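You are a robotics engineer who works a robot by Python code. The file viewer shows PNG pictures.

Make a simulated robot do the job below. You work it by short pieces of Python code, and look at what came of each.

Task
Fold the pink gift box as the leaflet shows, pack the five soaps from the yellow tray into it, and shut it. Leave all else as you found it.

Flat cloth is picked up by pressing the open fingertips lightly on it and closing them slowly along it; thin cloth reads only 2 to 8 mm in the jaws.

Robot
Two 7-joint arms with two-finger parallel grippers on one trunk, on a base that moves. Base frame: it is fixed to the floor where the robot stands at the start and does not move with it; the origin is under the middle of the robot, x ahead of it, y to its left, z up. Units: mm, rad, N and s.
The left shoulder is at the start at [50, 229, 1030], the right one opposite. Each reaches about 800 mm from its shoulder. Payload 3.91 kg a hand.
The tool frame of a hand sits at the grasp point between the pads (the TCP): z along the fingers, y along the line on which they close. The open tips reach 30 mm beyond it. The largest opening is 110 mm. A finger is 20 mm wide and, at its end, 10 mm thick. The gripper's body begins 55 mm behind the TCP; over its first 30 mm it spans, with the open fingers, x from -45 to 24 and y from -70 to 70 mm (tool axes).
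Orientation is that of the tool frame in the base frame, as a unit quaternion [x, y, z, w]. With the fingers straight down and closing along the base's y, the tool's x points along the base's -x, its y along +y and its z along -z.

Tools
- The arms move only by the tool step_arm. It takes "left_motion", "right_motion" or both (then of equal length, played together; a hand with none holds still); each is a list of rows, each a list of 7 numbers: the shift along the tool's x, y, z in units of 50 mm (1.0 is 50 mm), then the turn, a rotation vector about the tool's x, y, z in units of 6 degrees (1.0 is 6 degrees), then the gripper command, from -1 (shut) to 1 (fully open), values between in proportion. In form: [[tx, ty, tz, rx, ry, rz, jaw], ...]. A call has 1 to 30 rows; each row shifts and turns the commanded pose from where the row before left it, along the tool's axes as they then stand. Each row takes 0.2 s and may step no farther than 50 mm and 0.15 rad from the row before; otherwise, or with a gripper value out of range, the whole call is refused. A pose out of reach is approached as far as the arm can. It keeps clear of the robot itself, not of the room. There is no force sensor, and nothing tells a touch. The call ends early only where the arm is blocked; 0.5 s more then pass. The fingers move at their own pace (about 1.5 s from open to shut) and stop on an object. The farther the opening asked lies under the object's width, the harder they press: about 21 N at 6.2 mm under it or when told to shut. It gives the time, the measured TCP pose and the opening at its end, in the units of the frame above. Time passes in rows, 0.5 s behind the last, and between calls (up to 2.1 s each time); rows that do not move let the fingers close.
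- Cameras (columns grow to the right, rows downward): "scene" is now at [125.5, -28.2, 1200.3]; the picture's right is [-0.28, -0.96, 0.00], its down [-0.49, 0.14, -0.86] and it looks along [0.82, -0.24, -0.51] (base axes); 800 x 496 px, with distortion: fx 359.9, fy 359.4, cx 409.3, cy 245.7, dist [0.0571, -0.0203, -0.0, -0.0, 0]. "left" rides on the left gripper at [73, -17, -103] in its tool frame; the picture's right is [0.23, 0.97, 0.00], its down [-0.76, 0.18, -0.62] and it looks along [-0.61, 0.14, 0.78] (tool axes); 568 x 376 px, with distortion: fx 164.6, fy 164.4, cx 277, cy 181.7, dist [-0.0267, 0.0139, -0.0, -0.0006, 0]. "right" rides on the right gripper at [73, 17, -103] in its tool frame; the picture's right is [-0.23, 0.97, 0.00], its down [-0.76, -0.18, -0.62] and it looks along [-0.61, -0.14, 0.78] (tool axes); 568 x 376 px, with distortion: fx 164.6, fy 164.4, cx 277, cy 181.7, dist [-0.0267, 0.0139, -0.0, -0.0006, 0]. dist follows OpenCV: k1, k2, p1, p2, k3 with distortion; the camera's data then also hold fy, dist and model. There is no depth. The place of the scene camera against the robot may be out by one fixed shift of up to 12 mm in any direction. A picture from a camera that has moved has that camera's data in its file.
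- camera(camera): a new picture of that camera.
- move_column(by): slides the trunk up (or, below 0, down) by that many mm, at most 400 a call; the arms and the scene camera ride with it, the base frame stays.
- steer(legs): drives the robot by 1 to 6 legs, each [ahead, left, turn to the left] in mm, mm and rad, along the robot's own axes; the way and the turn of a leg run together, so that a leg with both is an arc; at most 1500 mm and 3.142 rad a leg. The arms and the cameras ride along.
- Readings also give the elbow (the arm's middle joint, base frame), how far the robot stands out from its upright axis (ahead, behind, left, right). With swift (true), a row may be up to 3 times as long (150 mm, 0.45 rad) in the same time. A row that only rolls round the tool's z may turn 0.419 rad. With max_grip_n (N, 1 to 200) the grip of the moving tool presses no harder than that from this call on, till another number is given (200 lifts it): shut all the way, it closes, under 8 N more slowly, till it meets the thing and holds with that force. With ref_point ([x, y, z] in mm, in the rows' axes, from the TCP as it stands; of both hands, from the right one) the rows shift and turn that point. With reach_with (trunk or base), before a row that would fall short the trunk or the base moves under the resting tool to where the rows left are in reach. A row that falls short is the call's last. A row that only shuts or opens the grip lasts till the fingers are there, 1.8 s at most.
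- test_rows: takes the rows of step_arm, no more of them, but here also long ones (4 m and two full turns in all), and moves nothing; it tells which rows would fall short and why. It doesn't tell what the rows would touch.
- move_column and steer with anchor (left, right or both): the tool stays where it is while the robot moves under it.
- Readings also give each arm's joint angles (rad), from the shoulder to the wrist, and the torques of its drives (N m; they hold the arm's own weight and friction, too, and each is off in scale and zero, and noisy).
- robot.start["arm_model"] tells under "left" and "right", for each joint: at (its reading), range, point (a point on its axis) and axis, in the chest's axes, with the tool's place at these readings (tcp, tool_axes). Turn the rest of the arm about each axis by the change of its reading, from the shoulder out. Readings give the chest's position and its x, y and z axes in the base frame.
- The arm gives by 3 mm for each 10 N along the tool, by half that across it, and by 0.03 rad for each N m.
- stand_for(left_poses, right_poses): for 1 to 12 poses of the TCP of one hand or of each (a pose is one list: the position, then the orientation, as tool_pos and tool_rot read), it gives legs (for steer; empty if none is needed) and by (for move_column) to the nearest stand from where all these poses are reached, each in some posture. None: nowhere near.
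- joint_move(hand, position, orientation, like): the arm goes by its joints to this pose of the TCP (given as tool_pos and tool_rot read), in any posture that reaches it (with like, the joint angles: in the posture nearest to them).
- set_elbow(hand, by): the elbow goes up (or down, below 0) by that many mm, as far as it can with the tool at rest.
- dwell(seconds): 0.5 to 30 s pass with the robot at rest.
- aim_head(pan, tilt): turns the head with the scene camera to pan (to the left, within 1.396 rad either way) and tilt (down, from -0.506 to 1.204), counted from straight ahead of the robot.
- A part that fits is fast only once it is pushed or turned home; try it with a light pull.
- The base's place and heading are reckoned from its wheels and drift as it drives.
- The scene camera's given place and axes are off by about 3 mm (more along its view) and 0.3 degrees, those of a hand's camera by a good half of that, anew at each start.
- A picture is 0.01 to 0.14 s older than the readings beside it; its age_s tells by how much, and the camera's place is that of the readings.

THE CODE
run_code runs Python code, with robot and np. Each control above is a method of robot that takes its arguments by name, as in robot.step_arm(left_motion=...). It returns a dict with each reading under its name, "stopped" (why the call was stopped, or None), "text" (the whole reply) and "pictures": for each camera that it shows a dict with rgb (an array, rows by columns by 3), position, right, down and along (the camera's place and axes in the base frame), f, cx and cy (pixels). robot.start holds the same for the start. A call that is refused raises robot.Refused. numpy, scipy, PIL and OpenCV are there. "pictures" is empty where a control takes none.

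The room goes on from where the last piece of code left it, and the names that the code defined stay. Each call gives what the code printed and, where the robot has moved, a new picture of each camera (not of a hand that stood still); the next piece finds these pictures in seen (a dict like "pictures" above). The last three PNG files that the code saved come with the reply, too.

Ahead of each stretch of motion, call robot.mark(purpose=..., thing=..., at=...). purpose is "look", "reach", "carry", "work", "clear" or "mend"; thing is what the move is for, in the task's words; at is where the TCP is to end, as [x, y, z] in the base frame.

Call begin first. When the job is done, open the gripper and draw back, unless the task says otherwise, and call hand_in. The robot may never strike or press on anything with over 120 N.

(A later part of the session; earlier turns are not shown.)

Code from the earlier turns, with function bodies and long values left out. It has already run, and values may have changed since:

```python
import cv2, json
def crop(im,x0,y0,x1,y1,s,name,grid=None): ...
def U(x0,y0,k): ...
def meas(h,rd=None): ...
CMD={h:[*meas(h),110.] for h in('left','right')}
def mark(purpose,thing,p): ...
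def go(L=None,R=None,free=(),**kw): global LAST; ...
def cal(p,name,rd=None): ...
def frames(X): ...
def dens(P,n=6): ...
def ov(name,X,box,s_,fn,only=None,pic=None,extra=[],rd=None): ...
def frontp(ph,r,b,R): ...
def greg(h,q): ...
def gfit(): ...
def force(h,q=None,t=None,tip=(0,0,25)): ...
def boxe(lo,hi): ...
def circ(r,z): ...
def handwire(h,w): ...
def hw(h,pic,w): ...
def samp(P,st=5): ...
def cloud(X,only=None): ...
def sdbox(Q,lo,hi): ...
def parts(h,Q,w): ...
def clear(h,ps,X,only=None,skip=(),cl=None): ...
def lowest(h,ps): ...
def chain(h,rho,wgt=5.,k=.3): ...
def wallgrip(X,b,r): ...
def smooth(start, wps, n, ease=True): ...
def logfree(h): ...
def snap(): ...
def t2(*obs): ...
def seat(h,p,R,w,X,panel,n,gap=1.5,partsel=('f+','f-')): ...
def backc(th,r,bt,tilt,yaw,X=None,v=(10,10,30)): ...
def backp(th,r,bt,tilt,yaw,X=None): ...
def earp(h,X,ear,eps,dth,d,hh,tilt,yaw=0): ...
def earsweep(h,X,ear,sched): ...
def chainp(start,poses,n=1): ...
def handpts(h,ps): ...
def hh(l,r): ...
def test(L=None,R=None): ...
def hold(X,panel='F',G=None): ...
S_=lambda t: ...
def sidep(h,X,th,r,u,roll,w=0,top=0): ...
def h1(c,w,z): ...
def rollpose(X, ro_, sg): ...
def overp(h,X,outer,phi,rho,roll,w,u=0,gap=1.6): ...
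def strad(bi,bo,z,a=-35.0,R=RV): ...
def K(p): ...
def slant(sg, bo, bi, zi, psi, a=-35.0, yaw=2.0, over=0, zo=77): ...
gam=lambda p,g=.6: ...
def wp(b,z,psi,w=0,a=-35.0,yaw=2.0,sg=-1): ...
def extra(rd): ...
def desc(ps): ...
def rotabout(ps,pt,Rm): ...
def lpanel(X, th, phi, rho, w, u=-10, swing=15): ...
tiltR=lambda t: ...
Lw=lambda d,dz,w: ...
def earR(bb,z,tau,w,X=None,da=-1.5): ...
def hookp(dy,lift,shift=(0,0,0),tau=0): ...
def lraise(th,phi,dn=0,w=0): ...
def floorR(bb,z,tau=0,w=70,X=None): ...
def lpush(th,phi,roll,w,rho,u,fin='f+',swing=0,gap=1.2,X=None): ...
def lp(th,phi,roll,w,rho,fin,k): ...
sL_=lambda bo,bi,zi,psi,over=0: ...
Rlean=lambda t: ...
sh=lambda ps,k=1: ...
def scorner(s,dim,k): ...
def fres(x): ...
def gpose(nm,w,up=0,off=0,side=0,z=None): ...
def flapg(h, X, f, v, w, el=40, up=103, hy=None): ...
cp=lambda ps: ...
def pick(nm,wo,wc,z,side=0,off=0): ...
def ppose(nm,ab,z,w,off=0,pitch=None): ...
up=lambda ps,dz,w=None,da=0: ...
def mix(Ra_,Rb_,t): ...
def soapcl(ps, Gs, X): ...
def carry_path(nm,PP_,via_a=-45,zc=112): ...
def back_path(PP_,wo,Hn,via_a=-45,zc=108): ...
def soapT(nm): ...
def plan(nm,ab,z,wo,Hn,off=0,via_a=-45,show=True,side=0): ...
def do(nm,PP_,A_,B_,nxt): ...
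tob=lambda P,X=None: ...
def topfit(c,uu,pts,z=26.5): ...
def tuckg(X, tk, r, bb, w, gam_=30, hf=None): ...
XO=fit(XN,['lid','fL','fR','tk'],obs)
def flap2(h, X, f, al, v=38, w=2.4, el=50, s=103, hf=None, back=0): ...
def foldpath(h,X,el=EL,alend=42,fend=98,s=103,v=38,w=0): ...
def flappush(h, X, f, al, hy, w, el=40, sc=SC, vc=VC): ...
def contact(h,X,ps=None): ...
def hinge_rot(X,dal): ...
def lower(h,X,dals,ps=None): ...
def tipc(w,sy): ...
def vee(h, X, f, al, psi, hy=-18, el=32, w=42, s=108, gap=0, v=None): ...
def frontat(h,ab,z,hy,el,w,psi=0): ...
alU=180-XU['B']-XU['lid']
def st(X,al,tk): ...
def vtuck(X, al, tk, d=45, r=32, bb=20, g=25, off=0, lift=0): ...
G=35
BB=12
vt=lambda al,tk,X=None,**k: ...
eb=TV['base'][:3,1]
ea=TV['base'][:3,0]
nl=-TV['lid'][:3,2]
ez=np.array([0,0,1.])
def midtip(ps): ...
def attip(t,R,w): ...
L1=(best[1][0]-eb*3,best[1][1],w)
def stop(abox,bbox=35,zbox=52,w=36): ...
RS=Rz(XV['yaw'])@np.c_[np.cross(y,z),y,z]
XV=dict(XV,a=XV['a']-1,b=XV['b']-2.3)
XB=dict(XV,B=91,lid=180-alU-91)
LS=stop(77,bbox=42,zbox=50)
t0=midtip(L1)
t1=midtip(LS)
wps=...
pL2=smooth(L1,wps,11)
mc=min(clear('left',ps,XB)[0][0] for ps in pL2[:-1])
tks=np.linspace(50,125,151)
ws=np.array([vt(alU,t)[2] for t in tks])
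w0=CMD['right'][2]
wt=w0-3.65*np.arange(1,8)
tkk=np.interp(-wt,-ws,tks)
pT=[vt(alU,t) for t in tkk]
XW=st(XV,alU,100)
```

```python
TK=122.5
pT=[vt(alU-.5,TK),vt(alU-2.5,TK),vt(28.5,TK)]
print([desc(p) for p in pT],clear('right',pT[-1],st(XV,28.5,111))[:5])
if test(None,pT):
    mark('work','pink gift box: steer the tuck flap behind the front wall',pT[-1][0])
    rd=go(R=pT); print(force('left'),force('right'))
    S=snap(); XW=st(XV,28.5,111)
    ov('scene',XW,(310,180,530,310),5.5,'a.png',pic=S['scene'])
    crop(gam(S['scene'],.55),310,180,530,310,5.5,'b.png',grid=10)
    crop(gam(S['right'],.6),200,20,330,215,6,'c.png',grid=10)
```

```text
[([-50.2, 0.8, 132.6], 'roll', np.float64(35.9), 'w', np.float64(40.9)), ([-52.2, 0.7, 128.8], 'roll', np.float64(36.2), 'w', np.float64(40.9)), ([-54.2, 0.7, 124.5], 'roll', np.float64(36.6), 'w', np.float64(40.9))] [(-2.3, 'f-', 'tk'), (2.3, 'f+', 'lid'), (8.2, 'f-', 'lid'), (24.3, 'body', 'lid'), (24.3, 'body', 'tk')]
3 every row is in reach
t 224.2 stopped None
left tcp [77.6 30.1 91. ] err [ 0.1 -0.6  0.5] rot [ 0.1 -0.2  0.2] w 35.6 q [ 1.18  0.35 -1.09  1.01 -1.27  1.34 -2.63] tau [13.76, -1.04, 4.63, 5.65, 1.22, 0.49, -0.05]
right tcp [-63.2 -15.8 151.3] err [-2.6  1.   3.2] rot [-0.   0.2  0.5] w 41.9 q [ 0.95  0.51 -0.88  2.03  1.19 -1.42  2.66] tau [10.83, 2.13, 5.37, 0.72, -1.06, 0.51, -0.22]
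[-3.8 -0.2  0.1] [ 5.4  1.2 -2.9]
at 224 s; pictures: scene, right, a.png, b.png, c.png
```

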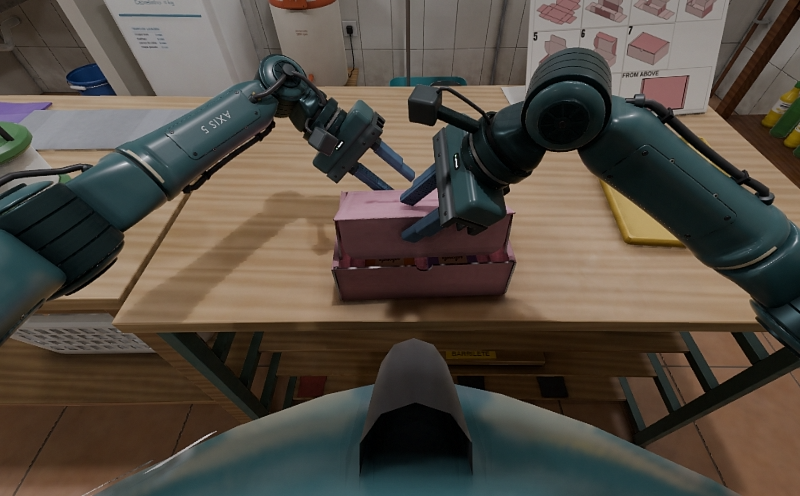

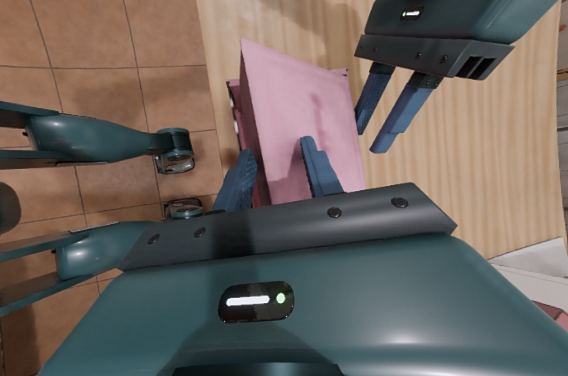

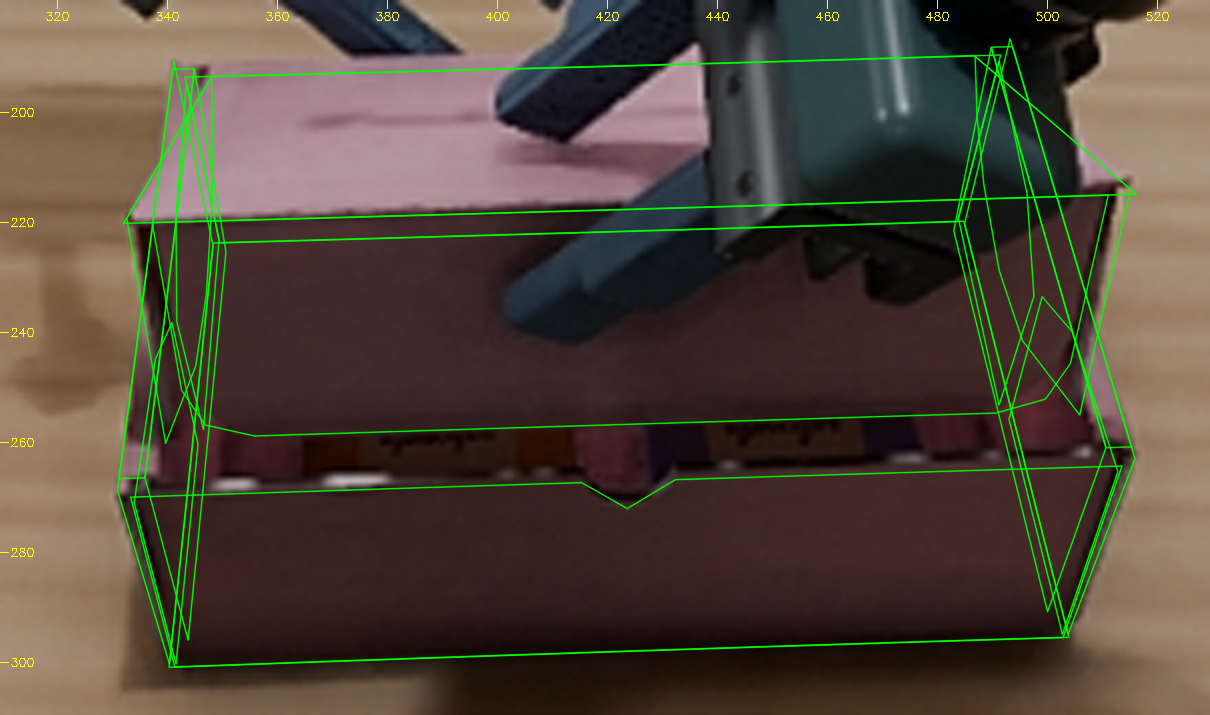

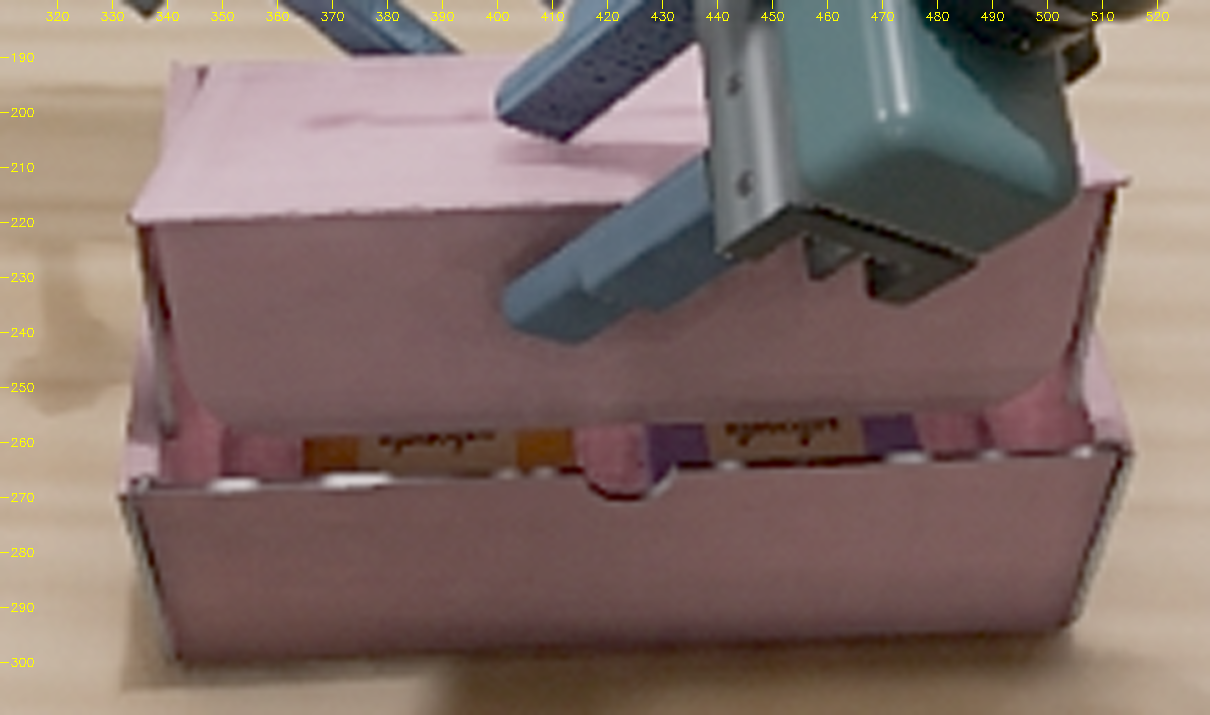

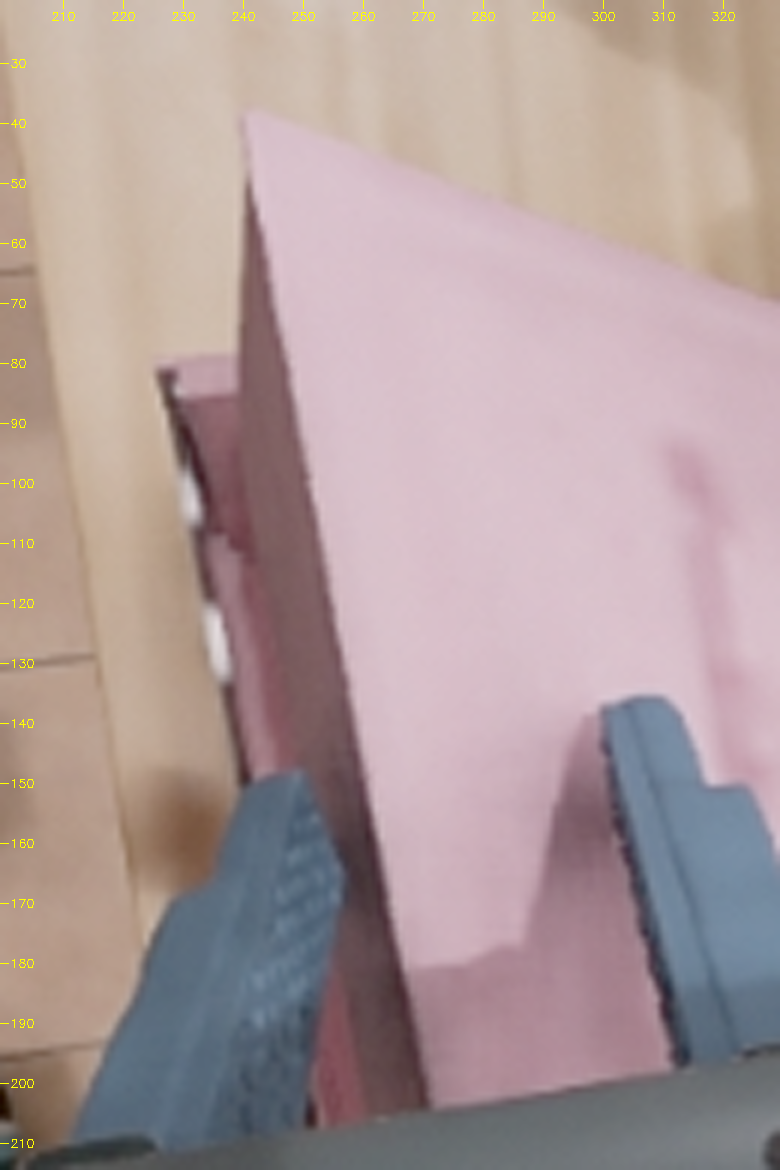

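```python
def lidpress(X,al,tilt,w,d=45,bb=BB,g=G):
    T=frames(st(X,al,100)); ct=(T['lid']@[298-d,bb,-1.3,1])[:3]; ea_=T['base'][:3,0]; eb_=T['base'][:3,1]
    y=ea_*np.cos(np.radians(tilt))+ez*np.sin(np.radians(tilt)); dn=np.cross(eb_,y); dn*=-np.sign(dn[2])
    z=dn*np.cos(np.radians(g))+eb_*np.sin(np.radians(g)); x=np.cross(y,z); sy=1
    if x[1]<0: x,y,sy=-x,-y,-1
    R=np.c_[x,y,z]; return (ct-R@np.array([10*np.sign(x@dn),sy*w/2,30]),R,w)
p1=[vt(a,TK) for a in(26,22.5,19.5,17.5)]
y=p1[-1][1][:,1]; t17=np.degrees(np.arcsin(abs(y[2]))); print('tilt',t17,np.round(lidpress(XV,17.5,t17,p1[-1][2])[0]-p1[-1][0],2))
p2=[lidpress(XV,a,t,w) for a,t,w in((17,t17-4,47),(16.3,t17-10,55),(15.3,t17-16,63),(14,t17-21,68),(12,t17-25,68))]
for ps,a,tk in zip(p1+p2,(26,22.5,19.5,17.5,17,16.3,15.3,14,12),(111,111,111,111,103,100,99,98,97)):
    print(desc(ps),[c for c in clear('right',ps,st(XV,a,tk)) if c[2] in('F','tk') or c[1]=='body'][:4],hh(LS,ps))
if test(None,p1+p2):
    mark('work','pink gift box: steer the tuck flap behind the front wall',p1[-1][0])
    rd=go(R=p1); fr=force('right'); print(force('left'),fr)
    S=snap(); crop(gam(S['scene'],.55),310,180,530,310,5.5,'b.png',grid=10); crop(gam(S['right'],.6),200,20,330,215,6,'c.png',grid=10)
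```

```text
tilt 27.58333029470893 [0. 0. 0.]
([-56.3, 0.6, 119.6], 'roll', np.float64(37.0), 'w', np.float64(40.9)) [(-2.3, 'f-', 'tk'), (24.3, 'body', 'lid'), (24.3, 'body', 'tk'), (31.0, 'f-', 'F')] 94
([-58.8, 0.5, 112.6], 'roll', np.float64(37.8), 'w', np.float64(40.9)) [(-2.3, 'f-', 'tk'), (22.4, 'f-', 'F'), (24.3, 'body', 'lid'), (24.3, 'body', 'tk')] 98
([-60.7, 0.4, 106.5], 'roll', np.float64(38.5), 'w', np.float64(40.9)) [(-2.3, 'f-', 'tk'), (15.1, 'f-', 'F'), (24.3, 'body', 'lid'), (24.3, 'body', 'tk')] 102
([-61.7, 0.4, 102.4], 'roll', np.float64(39.0), 'w', np.float64(40.9)) [(-2.3, 'f-', 'tk'), (10.5, 'f-', 'F'), (24.3, 'body', 'lid'), (24.3, 'body', 'tk')] 104
([-65.0, 0.2, 101.8], 'roll', np.float64(38.0), 'w', 47) [(-0.8, 'f-', 'tk'), (8.9, 'f-', 'F'), (27.0, 'body', 'lid'), (27.0, 'body', 'tk')] 104
([-69.5, 0.0, 101.9], 'roll', np.float64(36.7), 'w', 55) [(6.0, 'f-', 'tk'), (13.8, 'f-', 'F'), (31.3, 'body', 'lid'), (31.3, 'body', 'tk')] 103
([-74.1, -0.1, 102.3], 'roll', np.float64(35.8), 'w', 63) [(15.3, 'f-', 'tk'), (20.0, 'f-', 'F'), (36.1, 'body', 'lid'), (36.1, 'body', 'tk')] 102
([-77.1, -0.3, 102.5], 'roll', np.float64(35.3), 'w', 68) [(21.6, 'f-', 'tk'), (26.2, 'f-', 'F'), (40.7, 'body', 'lid'), (40.7, 'body', 'tk')] 101
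([-77.8, -0.3, 101.4], 'roll', np.float64(35.1), 'w', 68) [(22.7, 'f-', 'tk'), (27.9, 'f-', 'F'), (43.9, 'f+', 'tk'), (45.2, 'body', 'lid')] 101
9 every row is in reach
t 225.4 stopped None
left tcp [77.7 30.3 91. ] err [ 0.2 -0.5  0.5] rot [ 0.1 -0.2  0.2] w 35.7 q [ 1.18  0.35 -1.09  1.01 -1.27  1.34 -2.63] tau [13.89, -1.21, 4.81, 5.92, 1.19, 0.44, -0.04]
right tcp [-73.9 -15.6 124.3] err [-1.5  1.7  0.1] rot [0.1 0.1 0.3] w 42.1 q [ 0.83  0.57 -0.94  2.17  0.94 -1.29  2.66] tau [10.21, 2.24, 5.45, 1.15, -0.93, 0.53, -0.11]
[-3.6 -0.5  0.2] [ 4.8  1.3 -1.9]
at 225 s; pictures: scene, right, b.png, c.png
```

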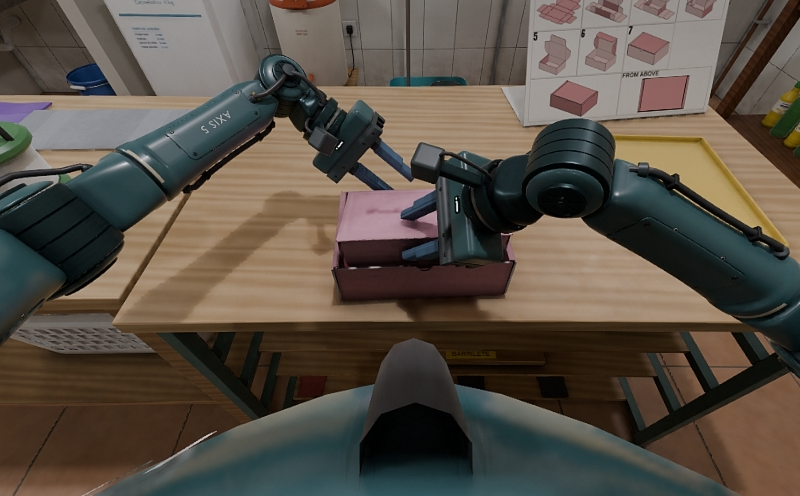

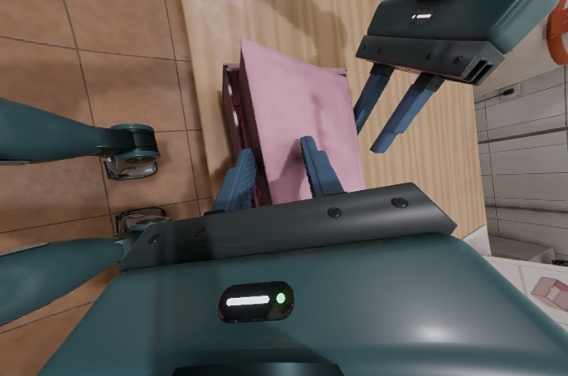

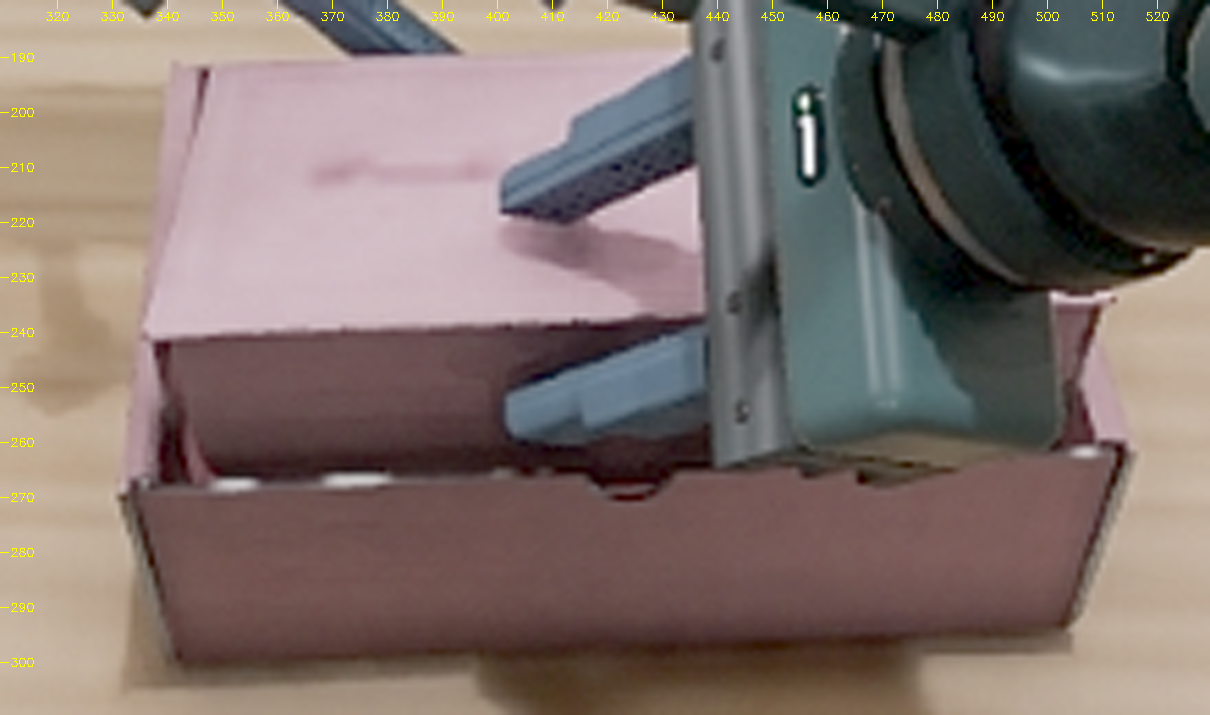

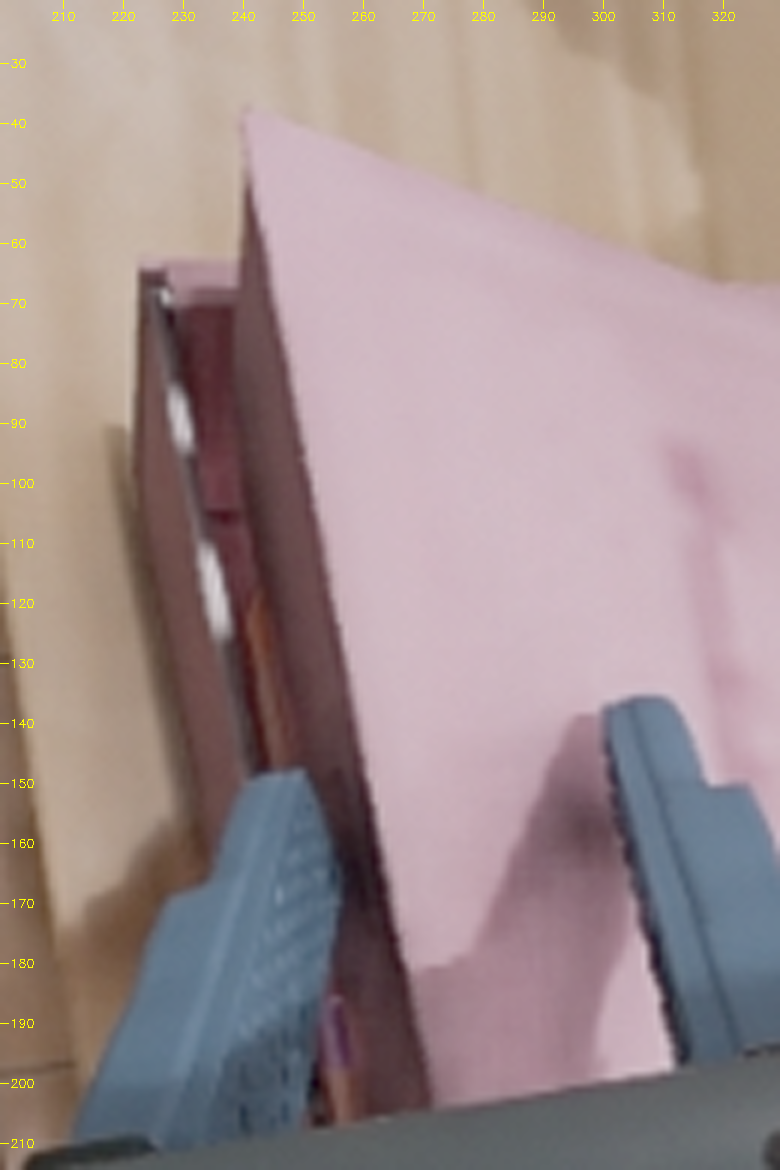

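```python
p3=[lidpress(XV,a,t,68) for a,t in((9.5,0),(6.5,-2),(3.8,-3),(1.6,-3),(0,-3),(-.8,-3))]
for ps,a in zip(p3,(9.5,6.5,3.8,1.6,0,0)): print(desc(ps),[c for c in clear('right',ps,st(XV,a,92))][:4],hh(LS,ps),lowest('right',ps))
if test(None,p2+p3):
    mark('work','pink gift box: press the lid shut',p3[-1][0])
    rd=go(R=p2+p3); print(force('left'),force('right'))
    S=snap(); crop(gam(S['scene'],.55),310,180,530,310,5.5,'a.png',grid=10); crop(gam(S['right'],.7),200,20,400,215,5.5,'b.png',grid=10); crop(gam(S['left'],.7),150,0,568,230,2.8,'c.png',grid=20)
```

```text
([-78.4, -0.3, 98.6], 'roll', np.float64(35.0), 'w', 68) [(1.8, 'f+', 'lid'), (22.4, 'f-', 'tk'), (23.4, 'f-', 'lid'), (27.7, 'f-', 'F')] 101 {'body': 148, 'cam': 236, 'wrist': 227, 'tip': np.float64(92.8)}
([-79.0, -0.3, 94.4], 'roll', np.float64(34.9), 'w', 68) [(1.5, 'f+', 'lid'), (23.0, 'f-', 'lid'), (23.0, 'f-', 'tk'), (26.5, 'f-', 'F')] 101 {'body': 143, 'cam': 232, 'wrist': 223, 'tip': np.float64(87.3)}
([-79.4, -0.4, 90.2], 'roll', np.float64(34.9), 'w', 68) [(1.3, 'f+', 'lid'), (23.0, 'f-', 'lid'), (23.0, 'f-', 'tk'), (24.9, 'f-', 'F')] 101 {'body': 138, 'cam': 227, 'wrist': 218, 'tip': np.float64(82.3)}
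([-79.6, -0.4, 86.2], 'roll', np.float64(34.9), 'w', 68) [(1.1, 'f+', 'lid'), (23.2, 'f-', 'lid'), (23.2, 'f-', 'tk'), (23.5, 'f-', 'F')] 101 {'body': 134, 'cam': 223, 'wrist': 214, 'tip': np.float64(78.4)}
([-79.7, -0.4, 83.4], 'roll', np.float64(34.9), 'w', 68) [(0.9, 'f+', 'lid'), (22.8, 'f-', 'F'), (23.4, 'f-', 'lid'), (23.4, 'f-', 'tk')] 101 {'body': 132, 'cam': 220, 'wrist': 211, 'tip': np.float64(75.5)}
([-79.7, -0.4, 81.9], 'roll', np.float64(34.9), 'w', 68) [(-0.3, 'f+', 'lid'), (22.5, 'f-', 'F'), (23.2, 'f-', 'lid'), (23.2, 'f-', 'tk')] 101 {'body': 130, 'cam': 219, 'wrist': 210, 'tip': np.float64(74.0)}
11 every row is in reach
t 228.0 stopped None
left tcp [76.5 30.9 91.4] err [-1.   0.1  0.9] rot [0.  0.1 0.2] w 35.7 q [ 1.18  0.35 -1.09  1.01 -1.27  1.34 -2.62] tau [14.65, -0.29, 5.29, 4.87, 0.85, -0.17, -0.11]
right tcp [-78.3 -15.4 107.9] err [-0.5  2.1  1.4] rot [ 0.  -0.3  0. ] w 67.5 q [ 0.9   0.48 -0.89  1.88  1.39 -1.49  2.69] tau [10.22, 1.26, 4.15, 2.28, 0.29, -0.01, -0.08]
[-0.2  0.   0.1] [-1.   0.4 -3. ]
at 228 s; pictures: scene, right, a.png, b.png, c.png
```

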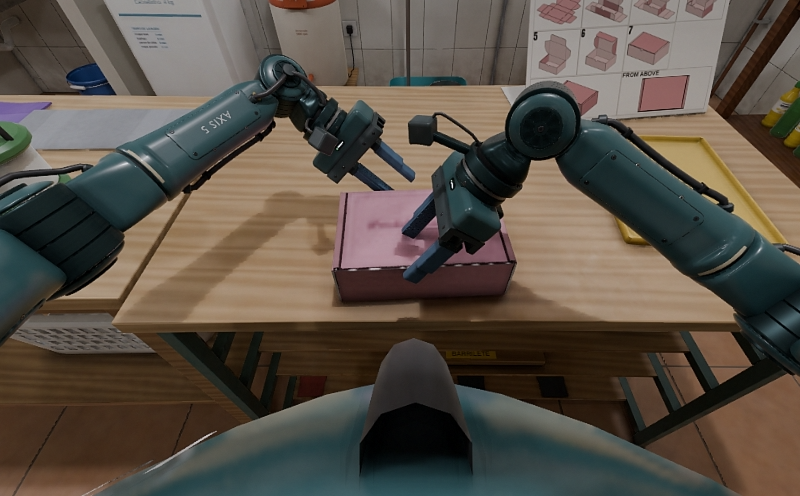

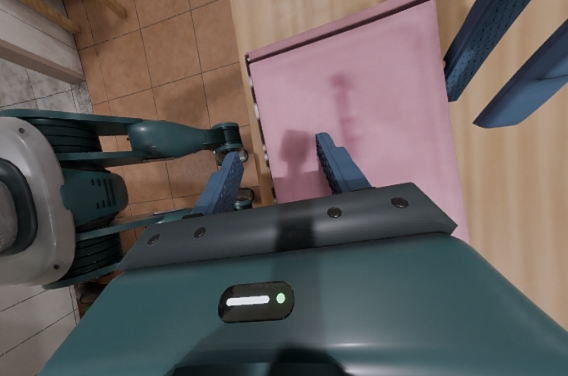

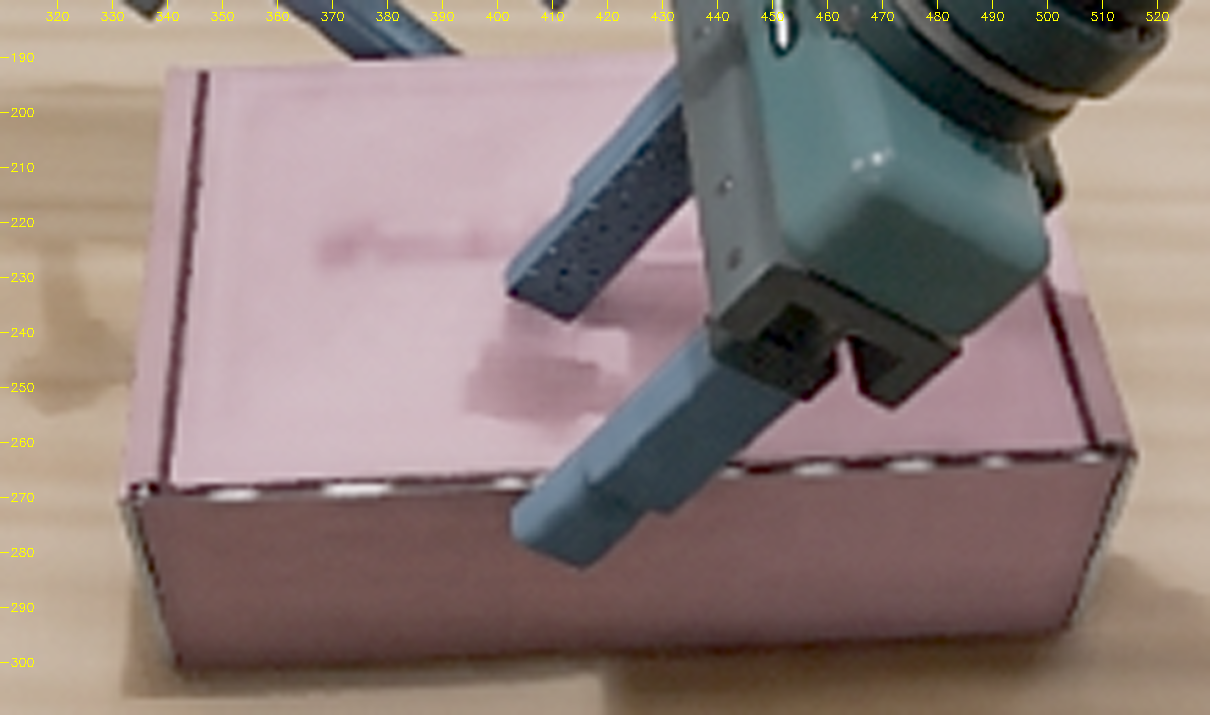

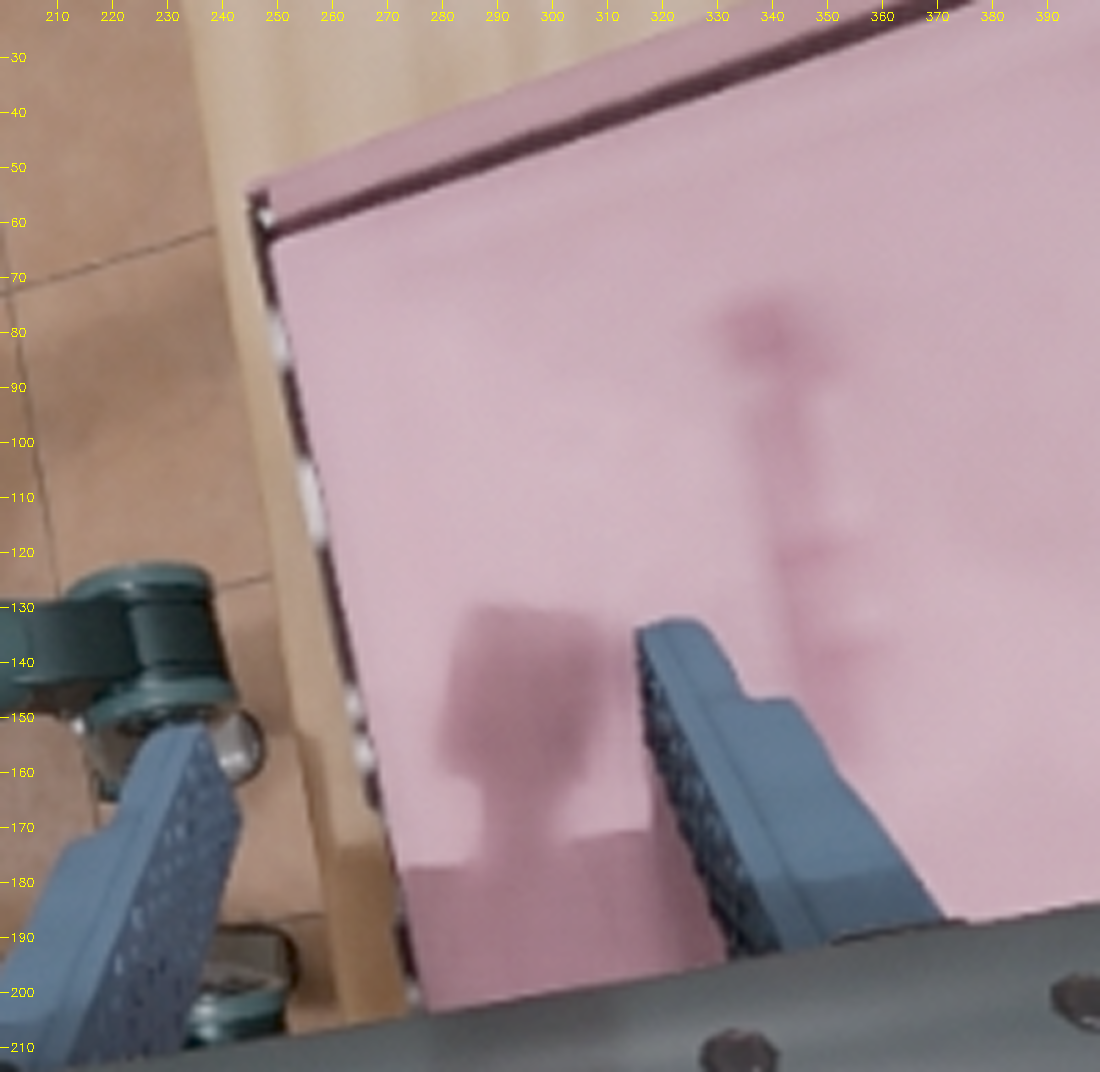

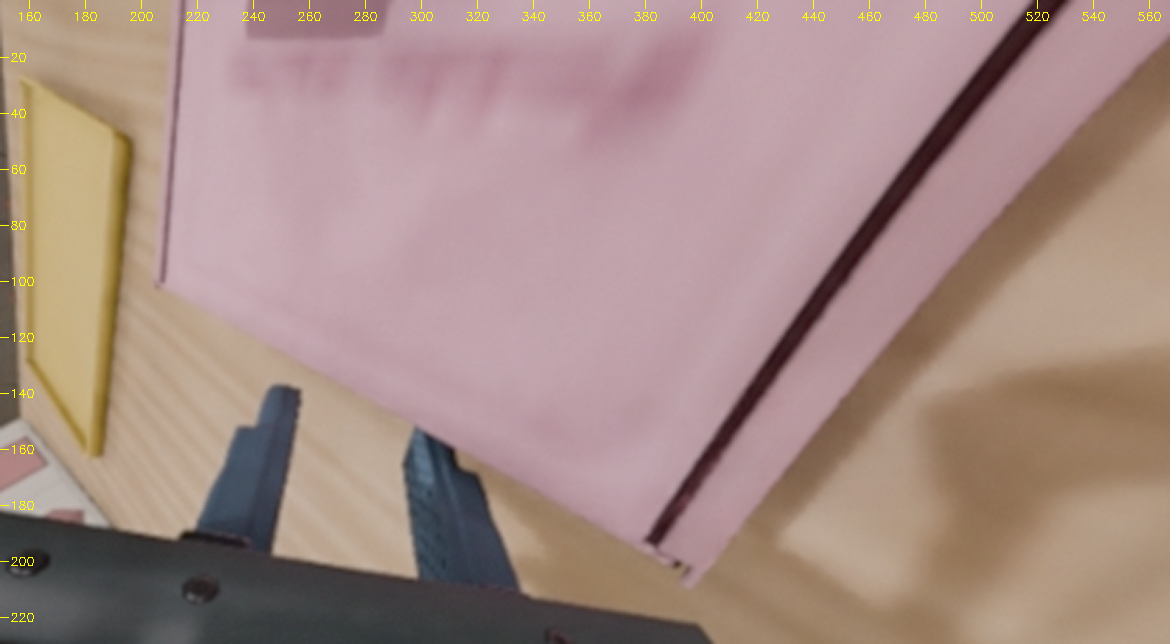

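```python
cs=cal(S['scene'],'scene'); cl_=cal(S['left'],'left'); cr_=cal(S['right'],'right')
u=U(310,180,5.5); ur=U(200,20,5.5); ul=U(150,0,2.8)
pts={'lid front L':[(cs,*u(172,484)),(cr_,*ur(272,245))],'wall inner front L':[(cs,*u(160,483)),(cr_,*ur(270,220))],'wall outer front L':[(cs,*u(122,492)),(cr_,*ur(248,190))],
 'lid rear L':[(cs,*u(209,71)),(cl_,*ul(647,541))],'wall outer rear L':[(cs,*u(168,70)),(cl_,*ul(692,585))]}
for k,o in pts.items():
    P,e=t2(*o); print(k,P,tob(P,XV),np.round(e,1).tolist())
p,R,w=meas('right')[:2]+(67.5,) if isinstance(meas('right'),tuple) else (meas('right')[0],meas('right')[1],67.5)
print('finger corner',min((p+R@np.array([x,y,30]))[2] for x in(-10,10) for y in(w/2,w/2+8)))
```

```text
lid front L [-95.   84.7  78.2] [-76.9 105.8  75.9] [[0.0, 0.0], [0.0, -0.0]]
wall inner front L [-94.7  87.8  78.7] [-76.5 108.9  76.4] [[-0.3, -0.2], [-0.0, 0.7]]
wall outer front L [-97.6  95.3  78. ] [-79.1 116.5  75.7] [[0.4, 0.3], [0.0, -0.8]]
lid rear L [55.4 93.8 74.3] [ 73.7 108.8  72. ] [[-0.0, 0.0], [-0.1, -0.0]]
wall outer rear L [ 58.9 105.5  71.8] [ 77.7 120.4  69.5] [[0.4, -0.1], [1.3, 0.5]]
finger corner 75.5915957024562
at 228 s; pictures: none, as the robot has not moved
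```

```python
ph=[lidpress(XV,-1.6,-3,68)]*2
XZ=st(dict(XV,B=91),0,90)
p,R,w=ph[-1]; t0=midtip(ph[-1])
RE=mix(R,flapg('right',XO,25,38,34)[0][1],.5)
outR=smooth(ph[-1],[attip(t0+ez*22-eb*5,R,68),attip(t0+ez*80-eb*60-ea*10,mix(R,RE,.45),90),attip(np.array([-95,-190,215.]),RE,110)],9)
p,R,w=CMD['left']; t0=midtip(CMD['left'])
LE=mix(R,flapg('left',XO,10,38,34)[0][1],.5)
outL=smooth(CMD['left'],[attip(t0+ea*9+ez*12+eb*10,R,36),attip(t0+ea*10+ez*75+eb*75,mix(R,LE,.35),75),attip(np.array([20,195,205.]),LE,110)],9)
def jaws(ps,w0,ws): return [(p,R,w) for (p,R,_),w in zip(ps,ws+[110]*20)]
outR=jaws(outR,68,[68,68,76,86,98,110]); outL=jaws(outL,36,[36,36,46,60,74,88,100,110])
print([round(clear('left',ps,XZ)[0][0]) for ps in outL],[round(clear('right',ps,XZ)[0][0]) for ps in outR],min(hh(a,b) for a,b in zip(outL,outR)))
okk=clear('left',outL[0],XZ)[0][0]>2 and min(clear('left',ps,XZ)[0][0] for ps in outL[1:])>6 and min(clear('right',ps,XZ)[0][0] for ps in outR)>2
if okk and test(outL,outR):
    mark('work','pink gift box: press the lid home',ph[-1][0])
    rd=go(R=ph); print(force('right'))
    mark('clear','pink gift box',outR[-1][0])
    rd=go(L=outL,R=outR); print(desc(CMD['left']),desc(CMD['right']))
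    S0=snap()
```

```text
[9, 30, 48, 68, 94, 117, 134, 146, 152] [26, 52, 75, 93, 106, 119, 131, 141, 148] 113
9 every row is in reach
t 228.7 stopped None
left tcp [76.5 30.9 91.4] err [-1.   0.1  0.9] rot [0.  0.1 0.2] w 35.7 q [ 1.18  0.35 -1.09  1.01 -1.27  1.34 -2.62] tau [15.04, -0.68, 4.91, 5.11, 0.86, -0.21, -0.13]
right tcp [-78.1 -17.7 106. ] err [-0.4 -0.2  0.9] rot [ 0.2 -0.2  0. ] w 67.5 q [ 0.9   0.48 -0.89  1.88  1.39 -1.48  2.69] tau [9.97, 1.35, 4.08, 2.24, 0.28, -0.07, -0.06]
[-1.1  0.3 -3.3]
t 230.9 stopped None
left tcp [ 20.5 218.2 223.3] err [ 1.  -0.6 -0. ] rot [-0.2  0.1  0.3] w 109.7 q [ 1.24  0.96 -0.98  1.46 -0.99  1.42 -1.75] tau [11.68, 1.2, 6.26, 3.26, 0.82, -0.29, -0.19]
right tcp [ -98.3 -209.3  235.8] err [-0.1  0.7 -1.4] rot [-0.   0.1  0.2] w 110.0 q [ 0.8   1.04 -0.37  2.08  1.87 -1.54  2.66] tau [9.52, 4.74, 5.44, 0.47, 0.32, 0.36, -0.06]
([20.0, 195.0, 205.0], 'roll', np.float64(-52.4), 'w', 110) ([-95.0, -190.0, 215.0], 'roll', np.float64(42.0), 'w', 110)
at 231 s; pictures: scene, right, left
```

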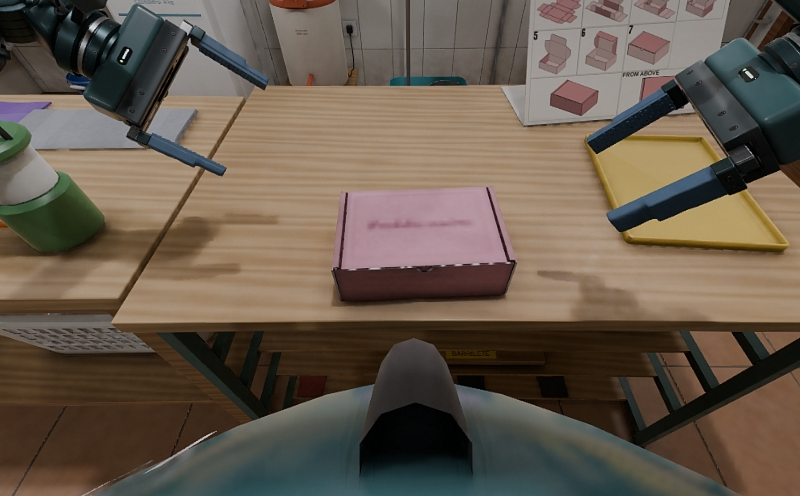

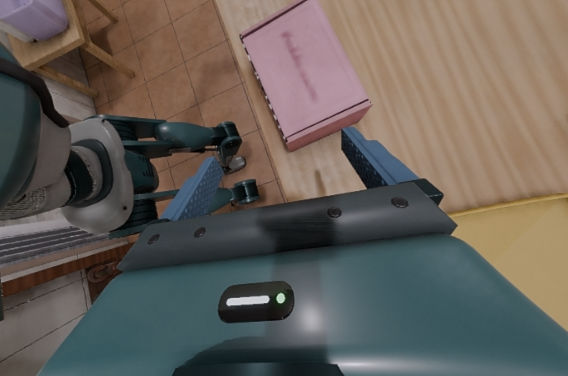

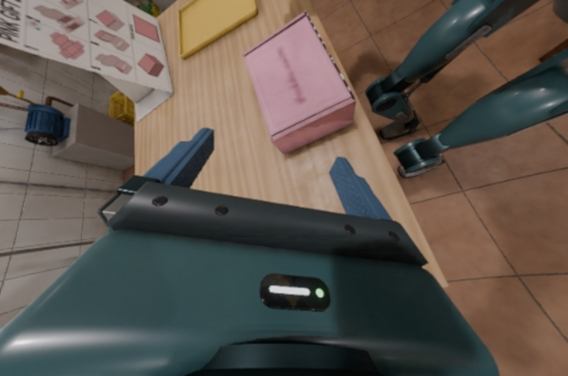

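```python
robot.dwell(seconds=4); S1=snap()
a=np.vstack([gam(S0['scene'],.6)[175:310,310:530],gam(S1['scene'],.6)[175:310,310:530]]); crop(a,0,0,220,270,4.5,'a.png')
a=np.hstack([gam(S0['left'],.7)[5:165,235:365],gam(S1['left'],.7)[5:165,235:365]]); crop(a,0,0,260,160,4.6,'b.png')
a=np.hstack([gam(S0['right'],.7)[0:160,230:380],gam(S1['right'],.7)[0:160,230:380]]); crop(a,0,0,300,160,4,'c.png')
d=np.abs(cv2.GaussianBlur(S0['scene']['rgb'].astype(float),(0,0),1)-cv2.GaussianBlur(S1['scene']['rgb'].astype(float),(0,0),1))[180:305,325:522]; print(d.mean().round(2),d.max().round(1))
```

```text
0.43 13.3
at 235 s; pictures: scene, a.png, b.png, c.png
```

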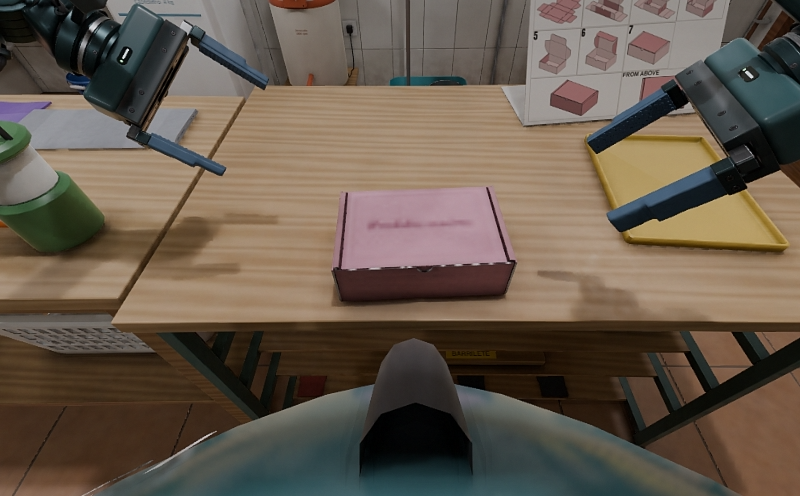

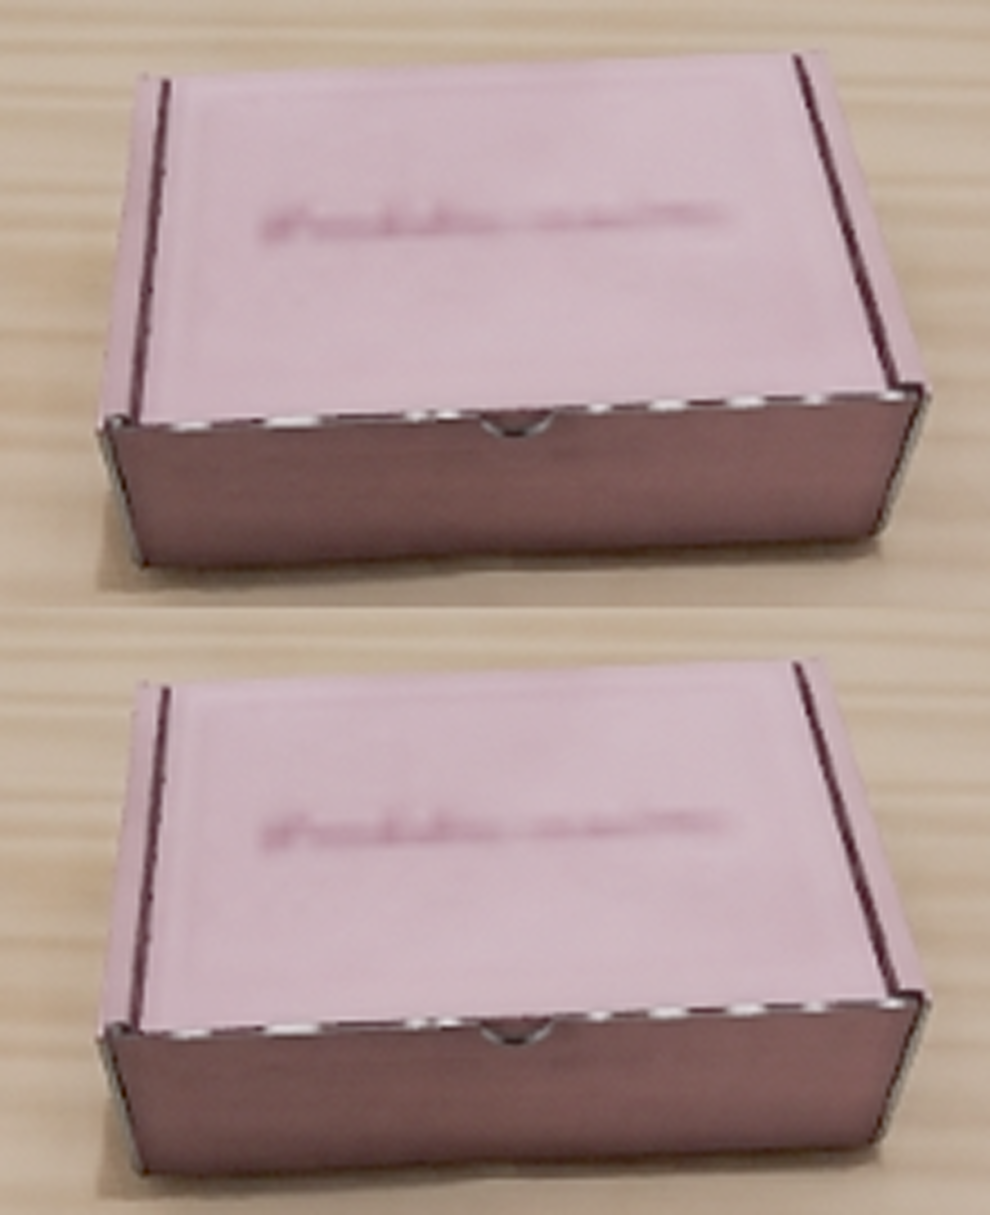

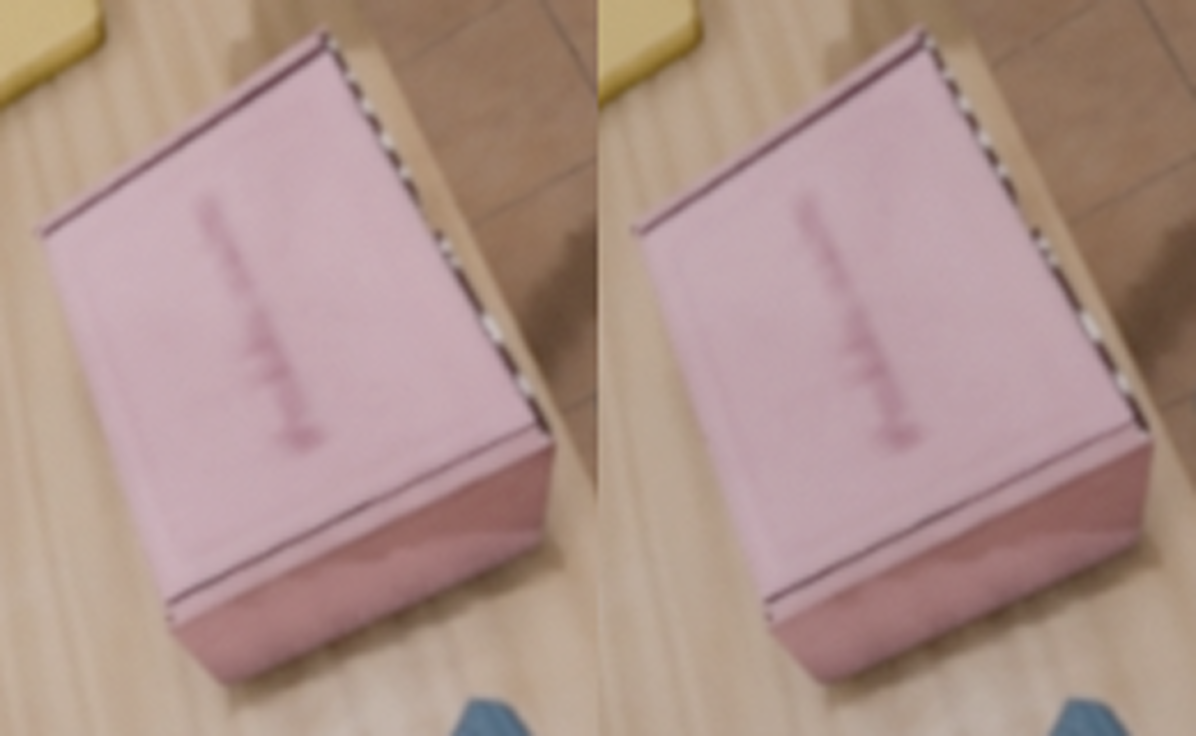

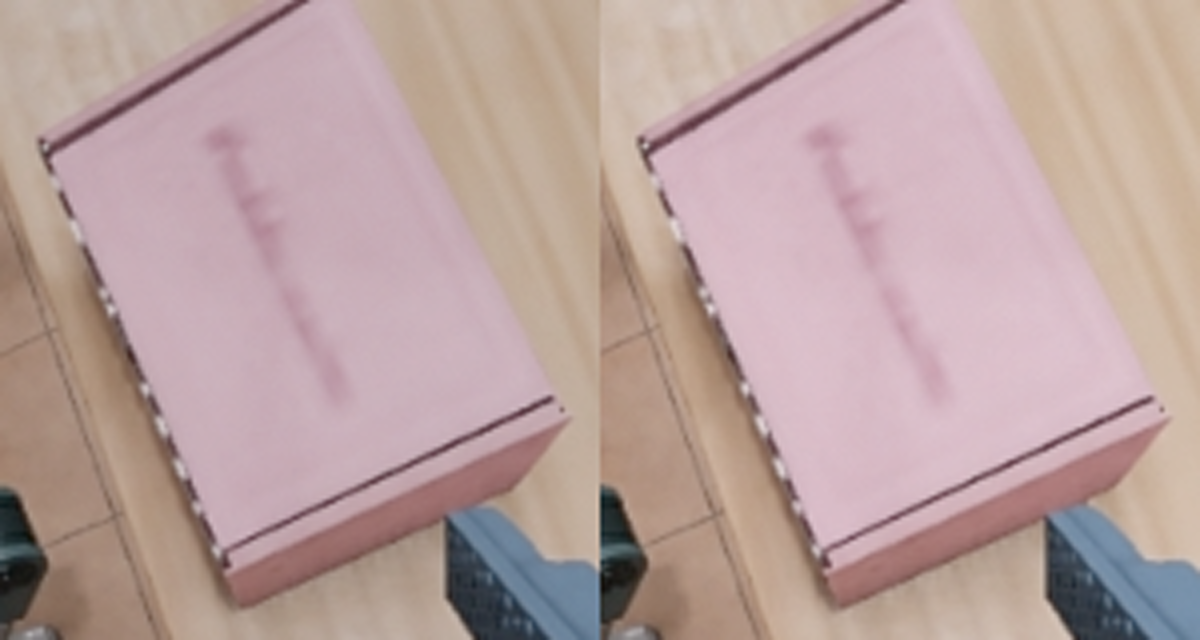

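Request:
hand_in()

```text
Handed in.
```

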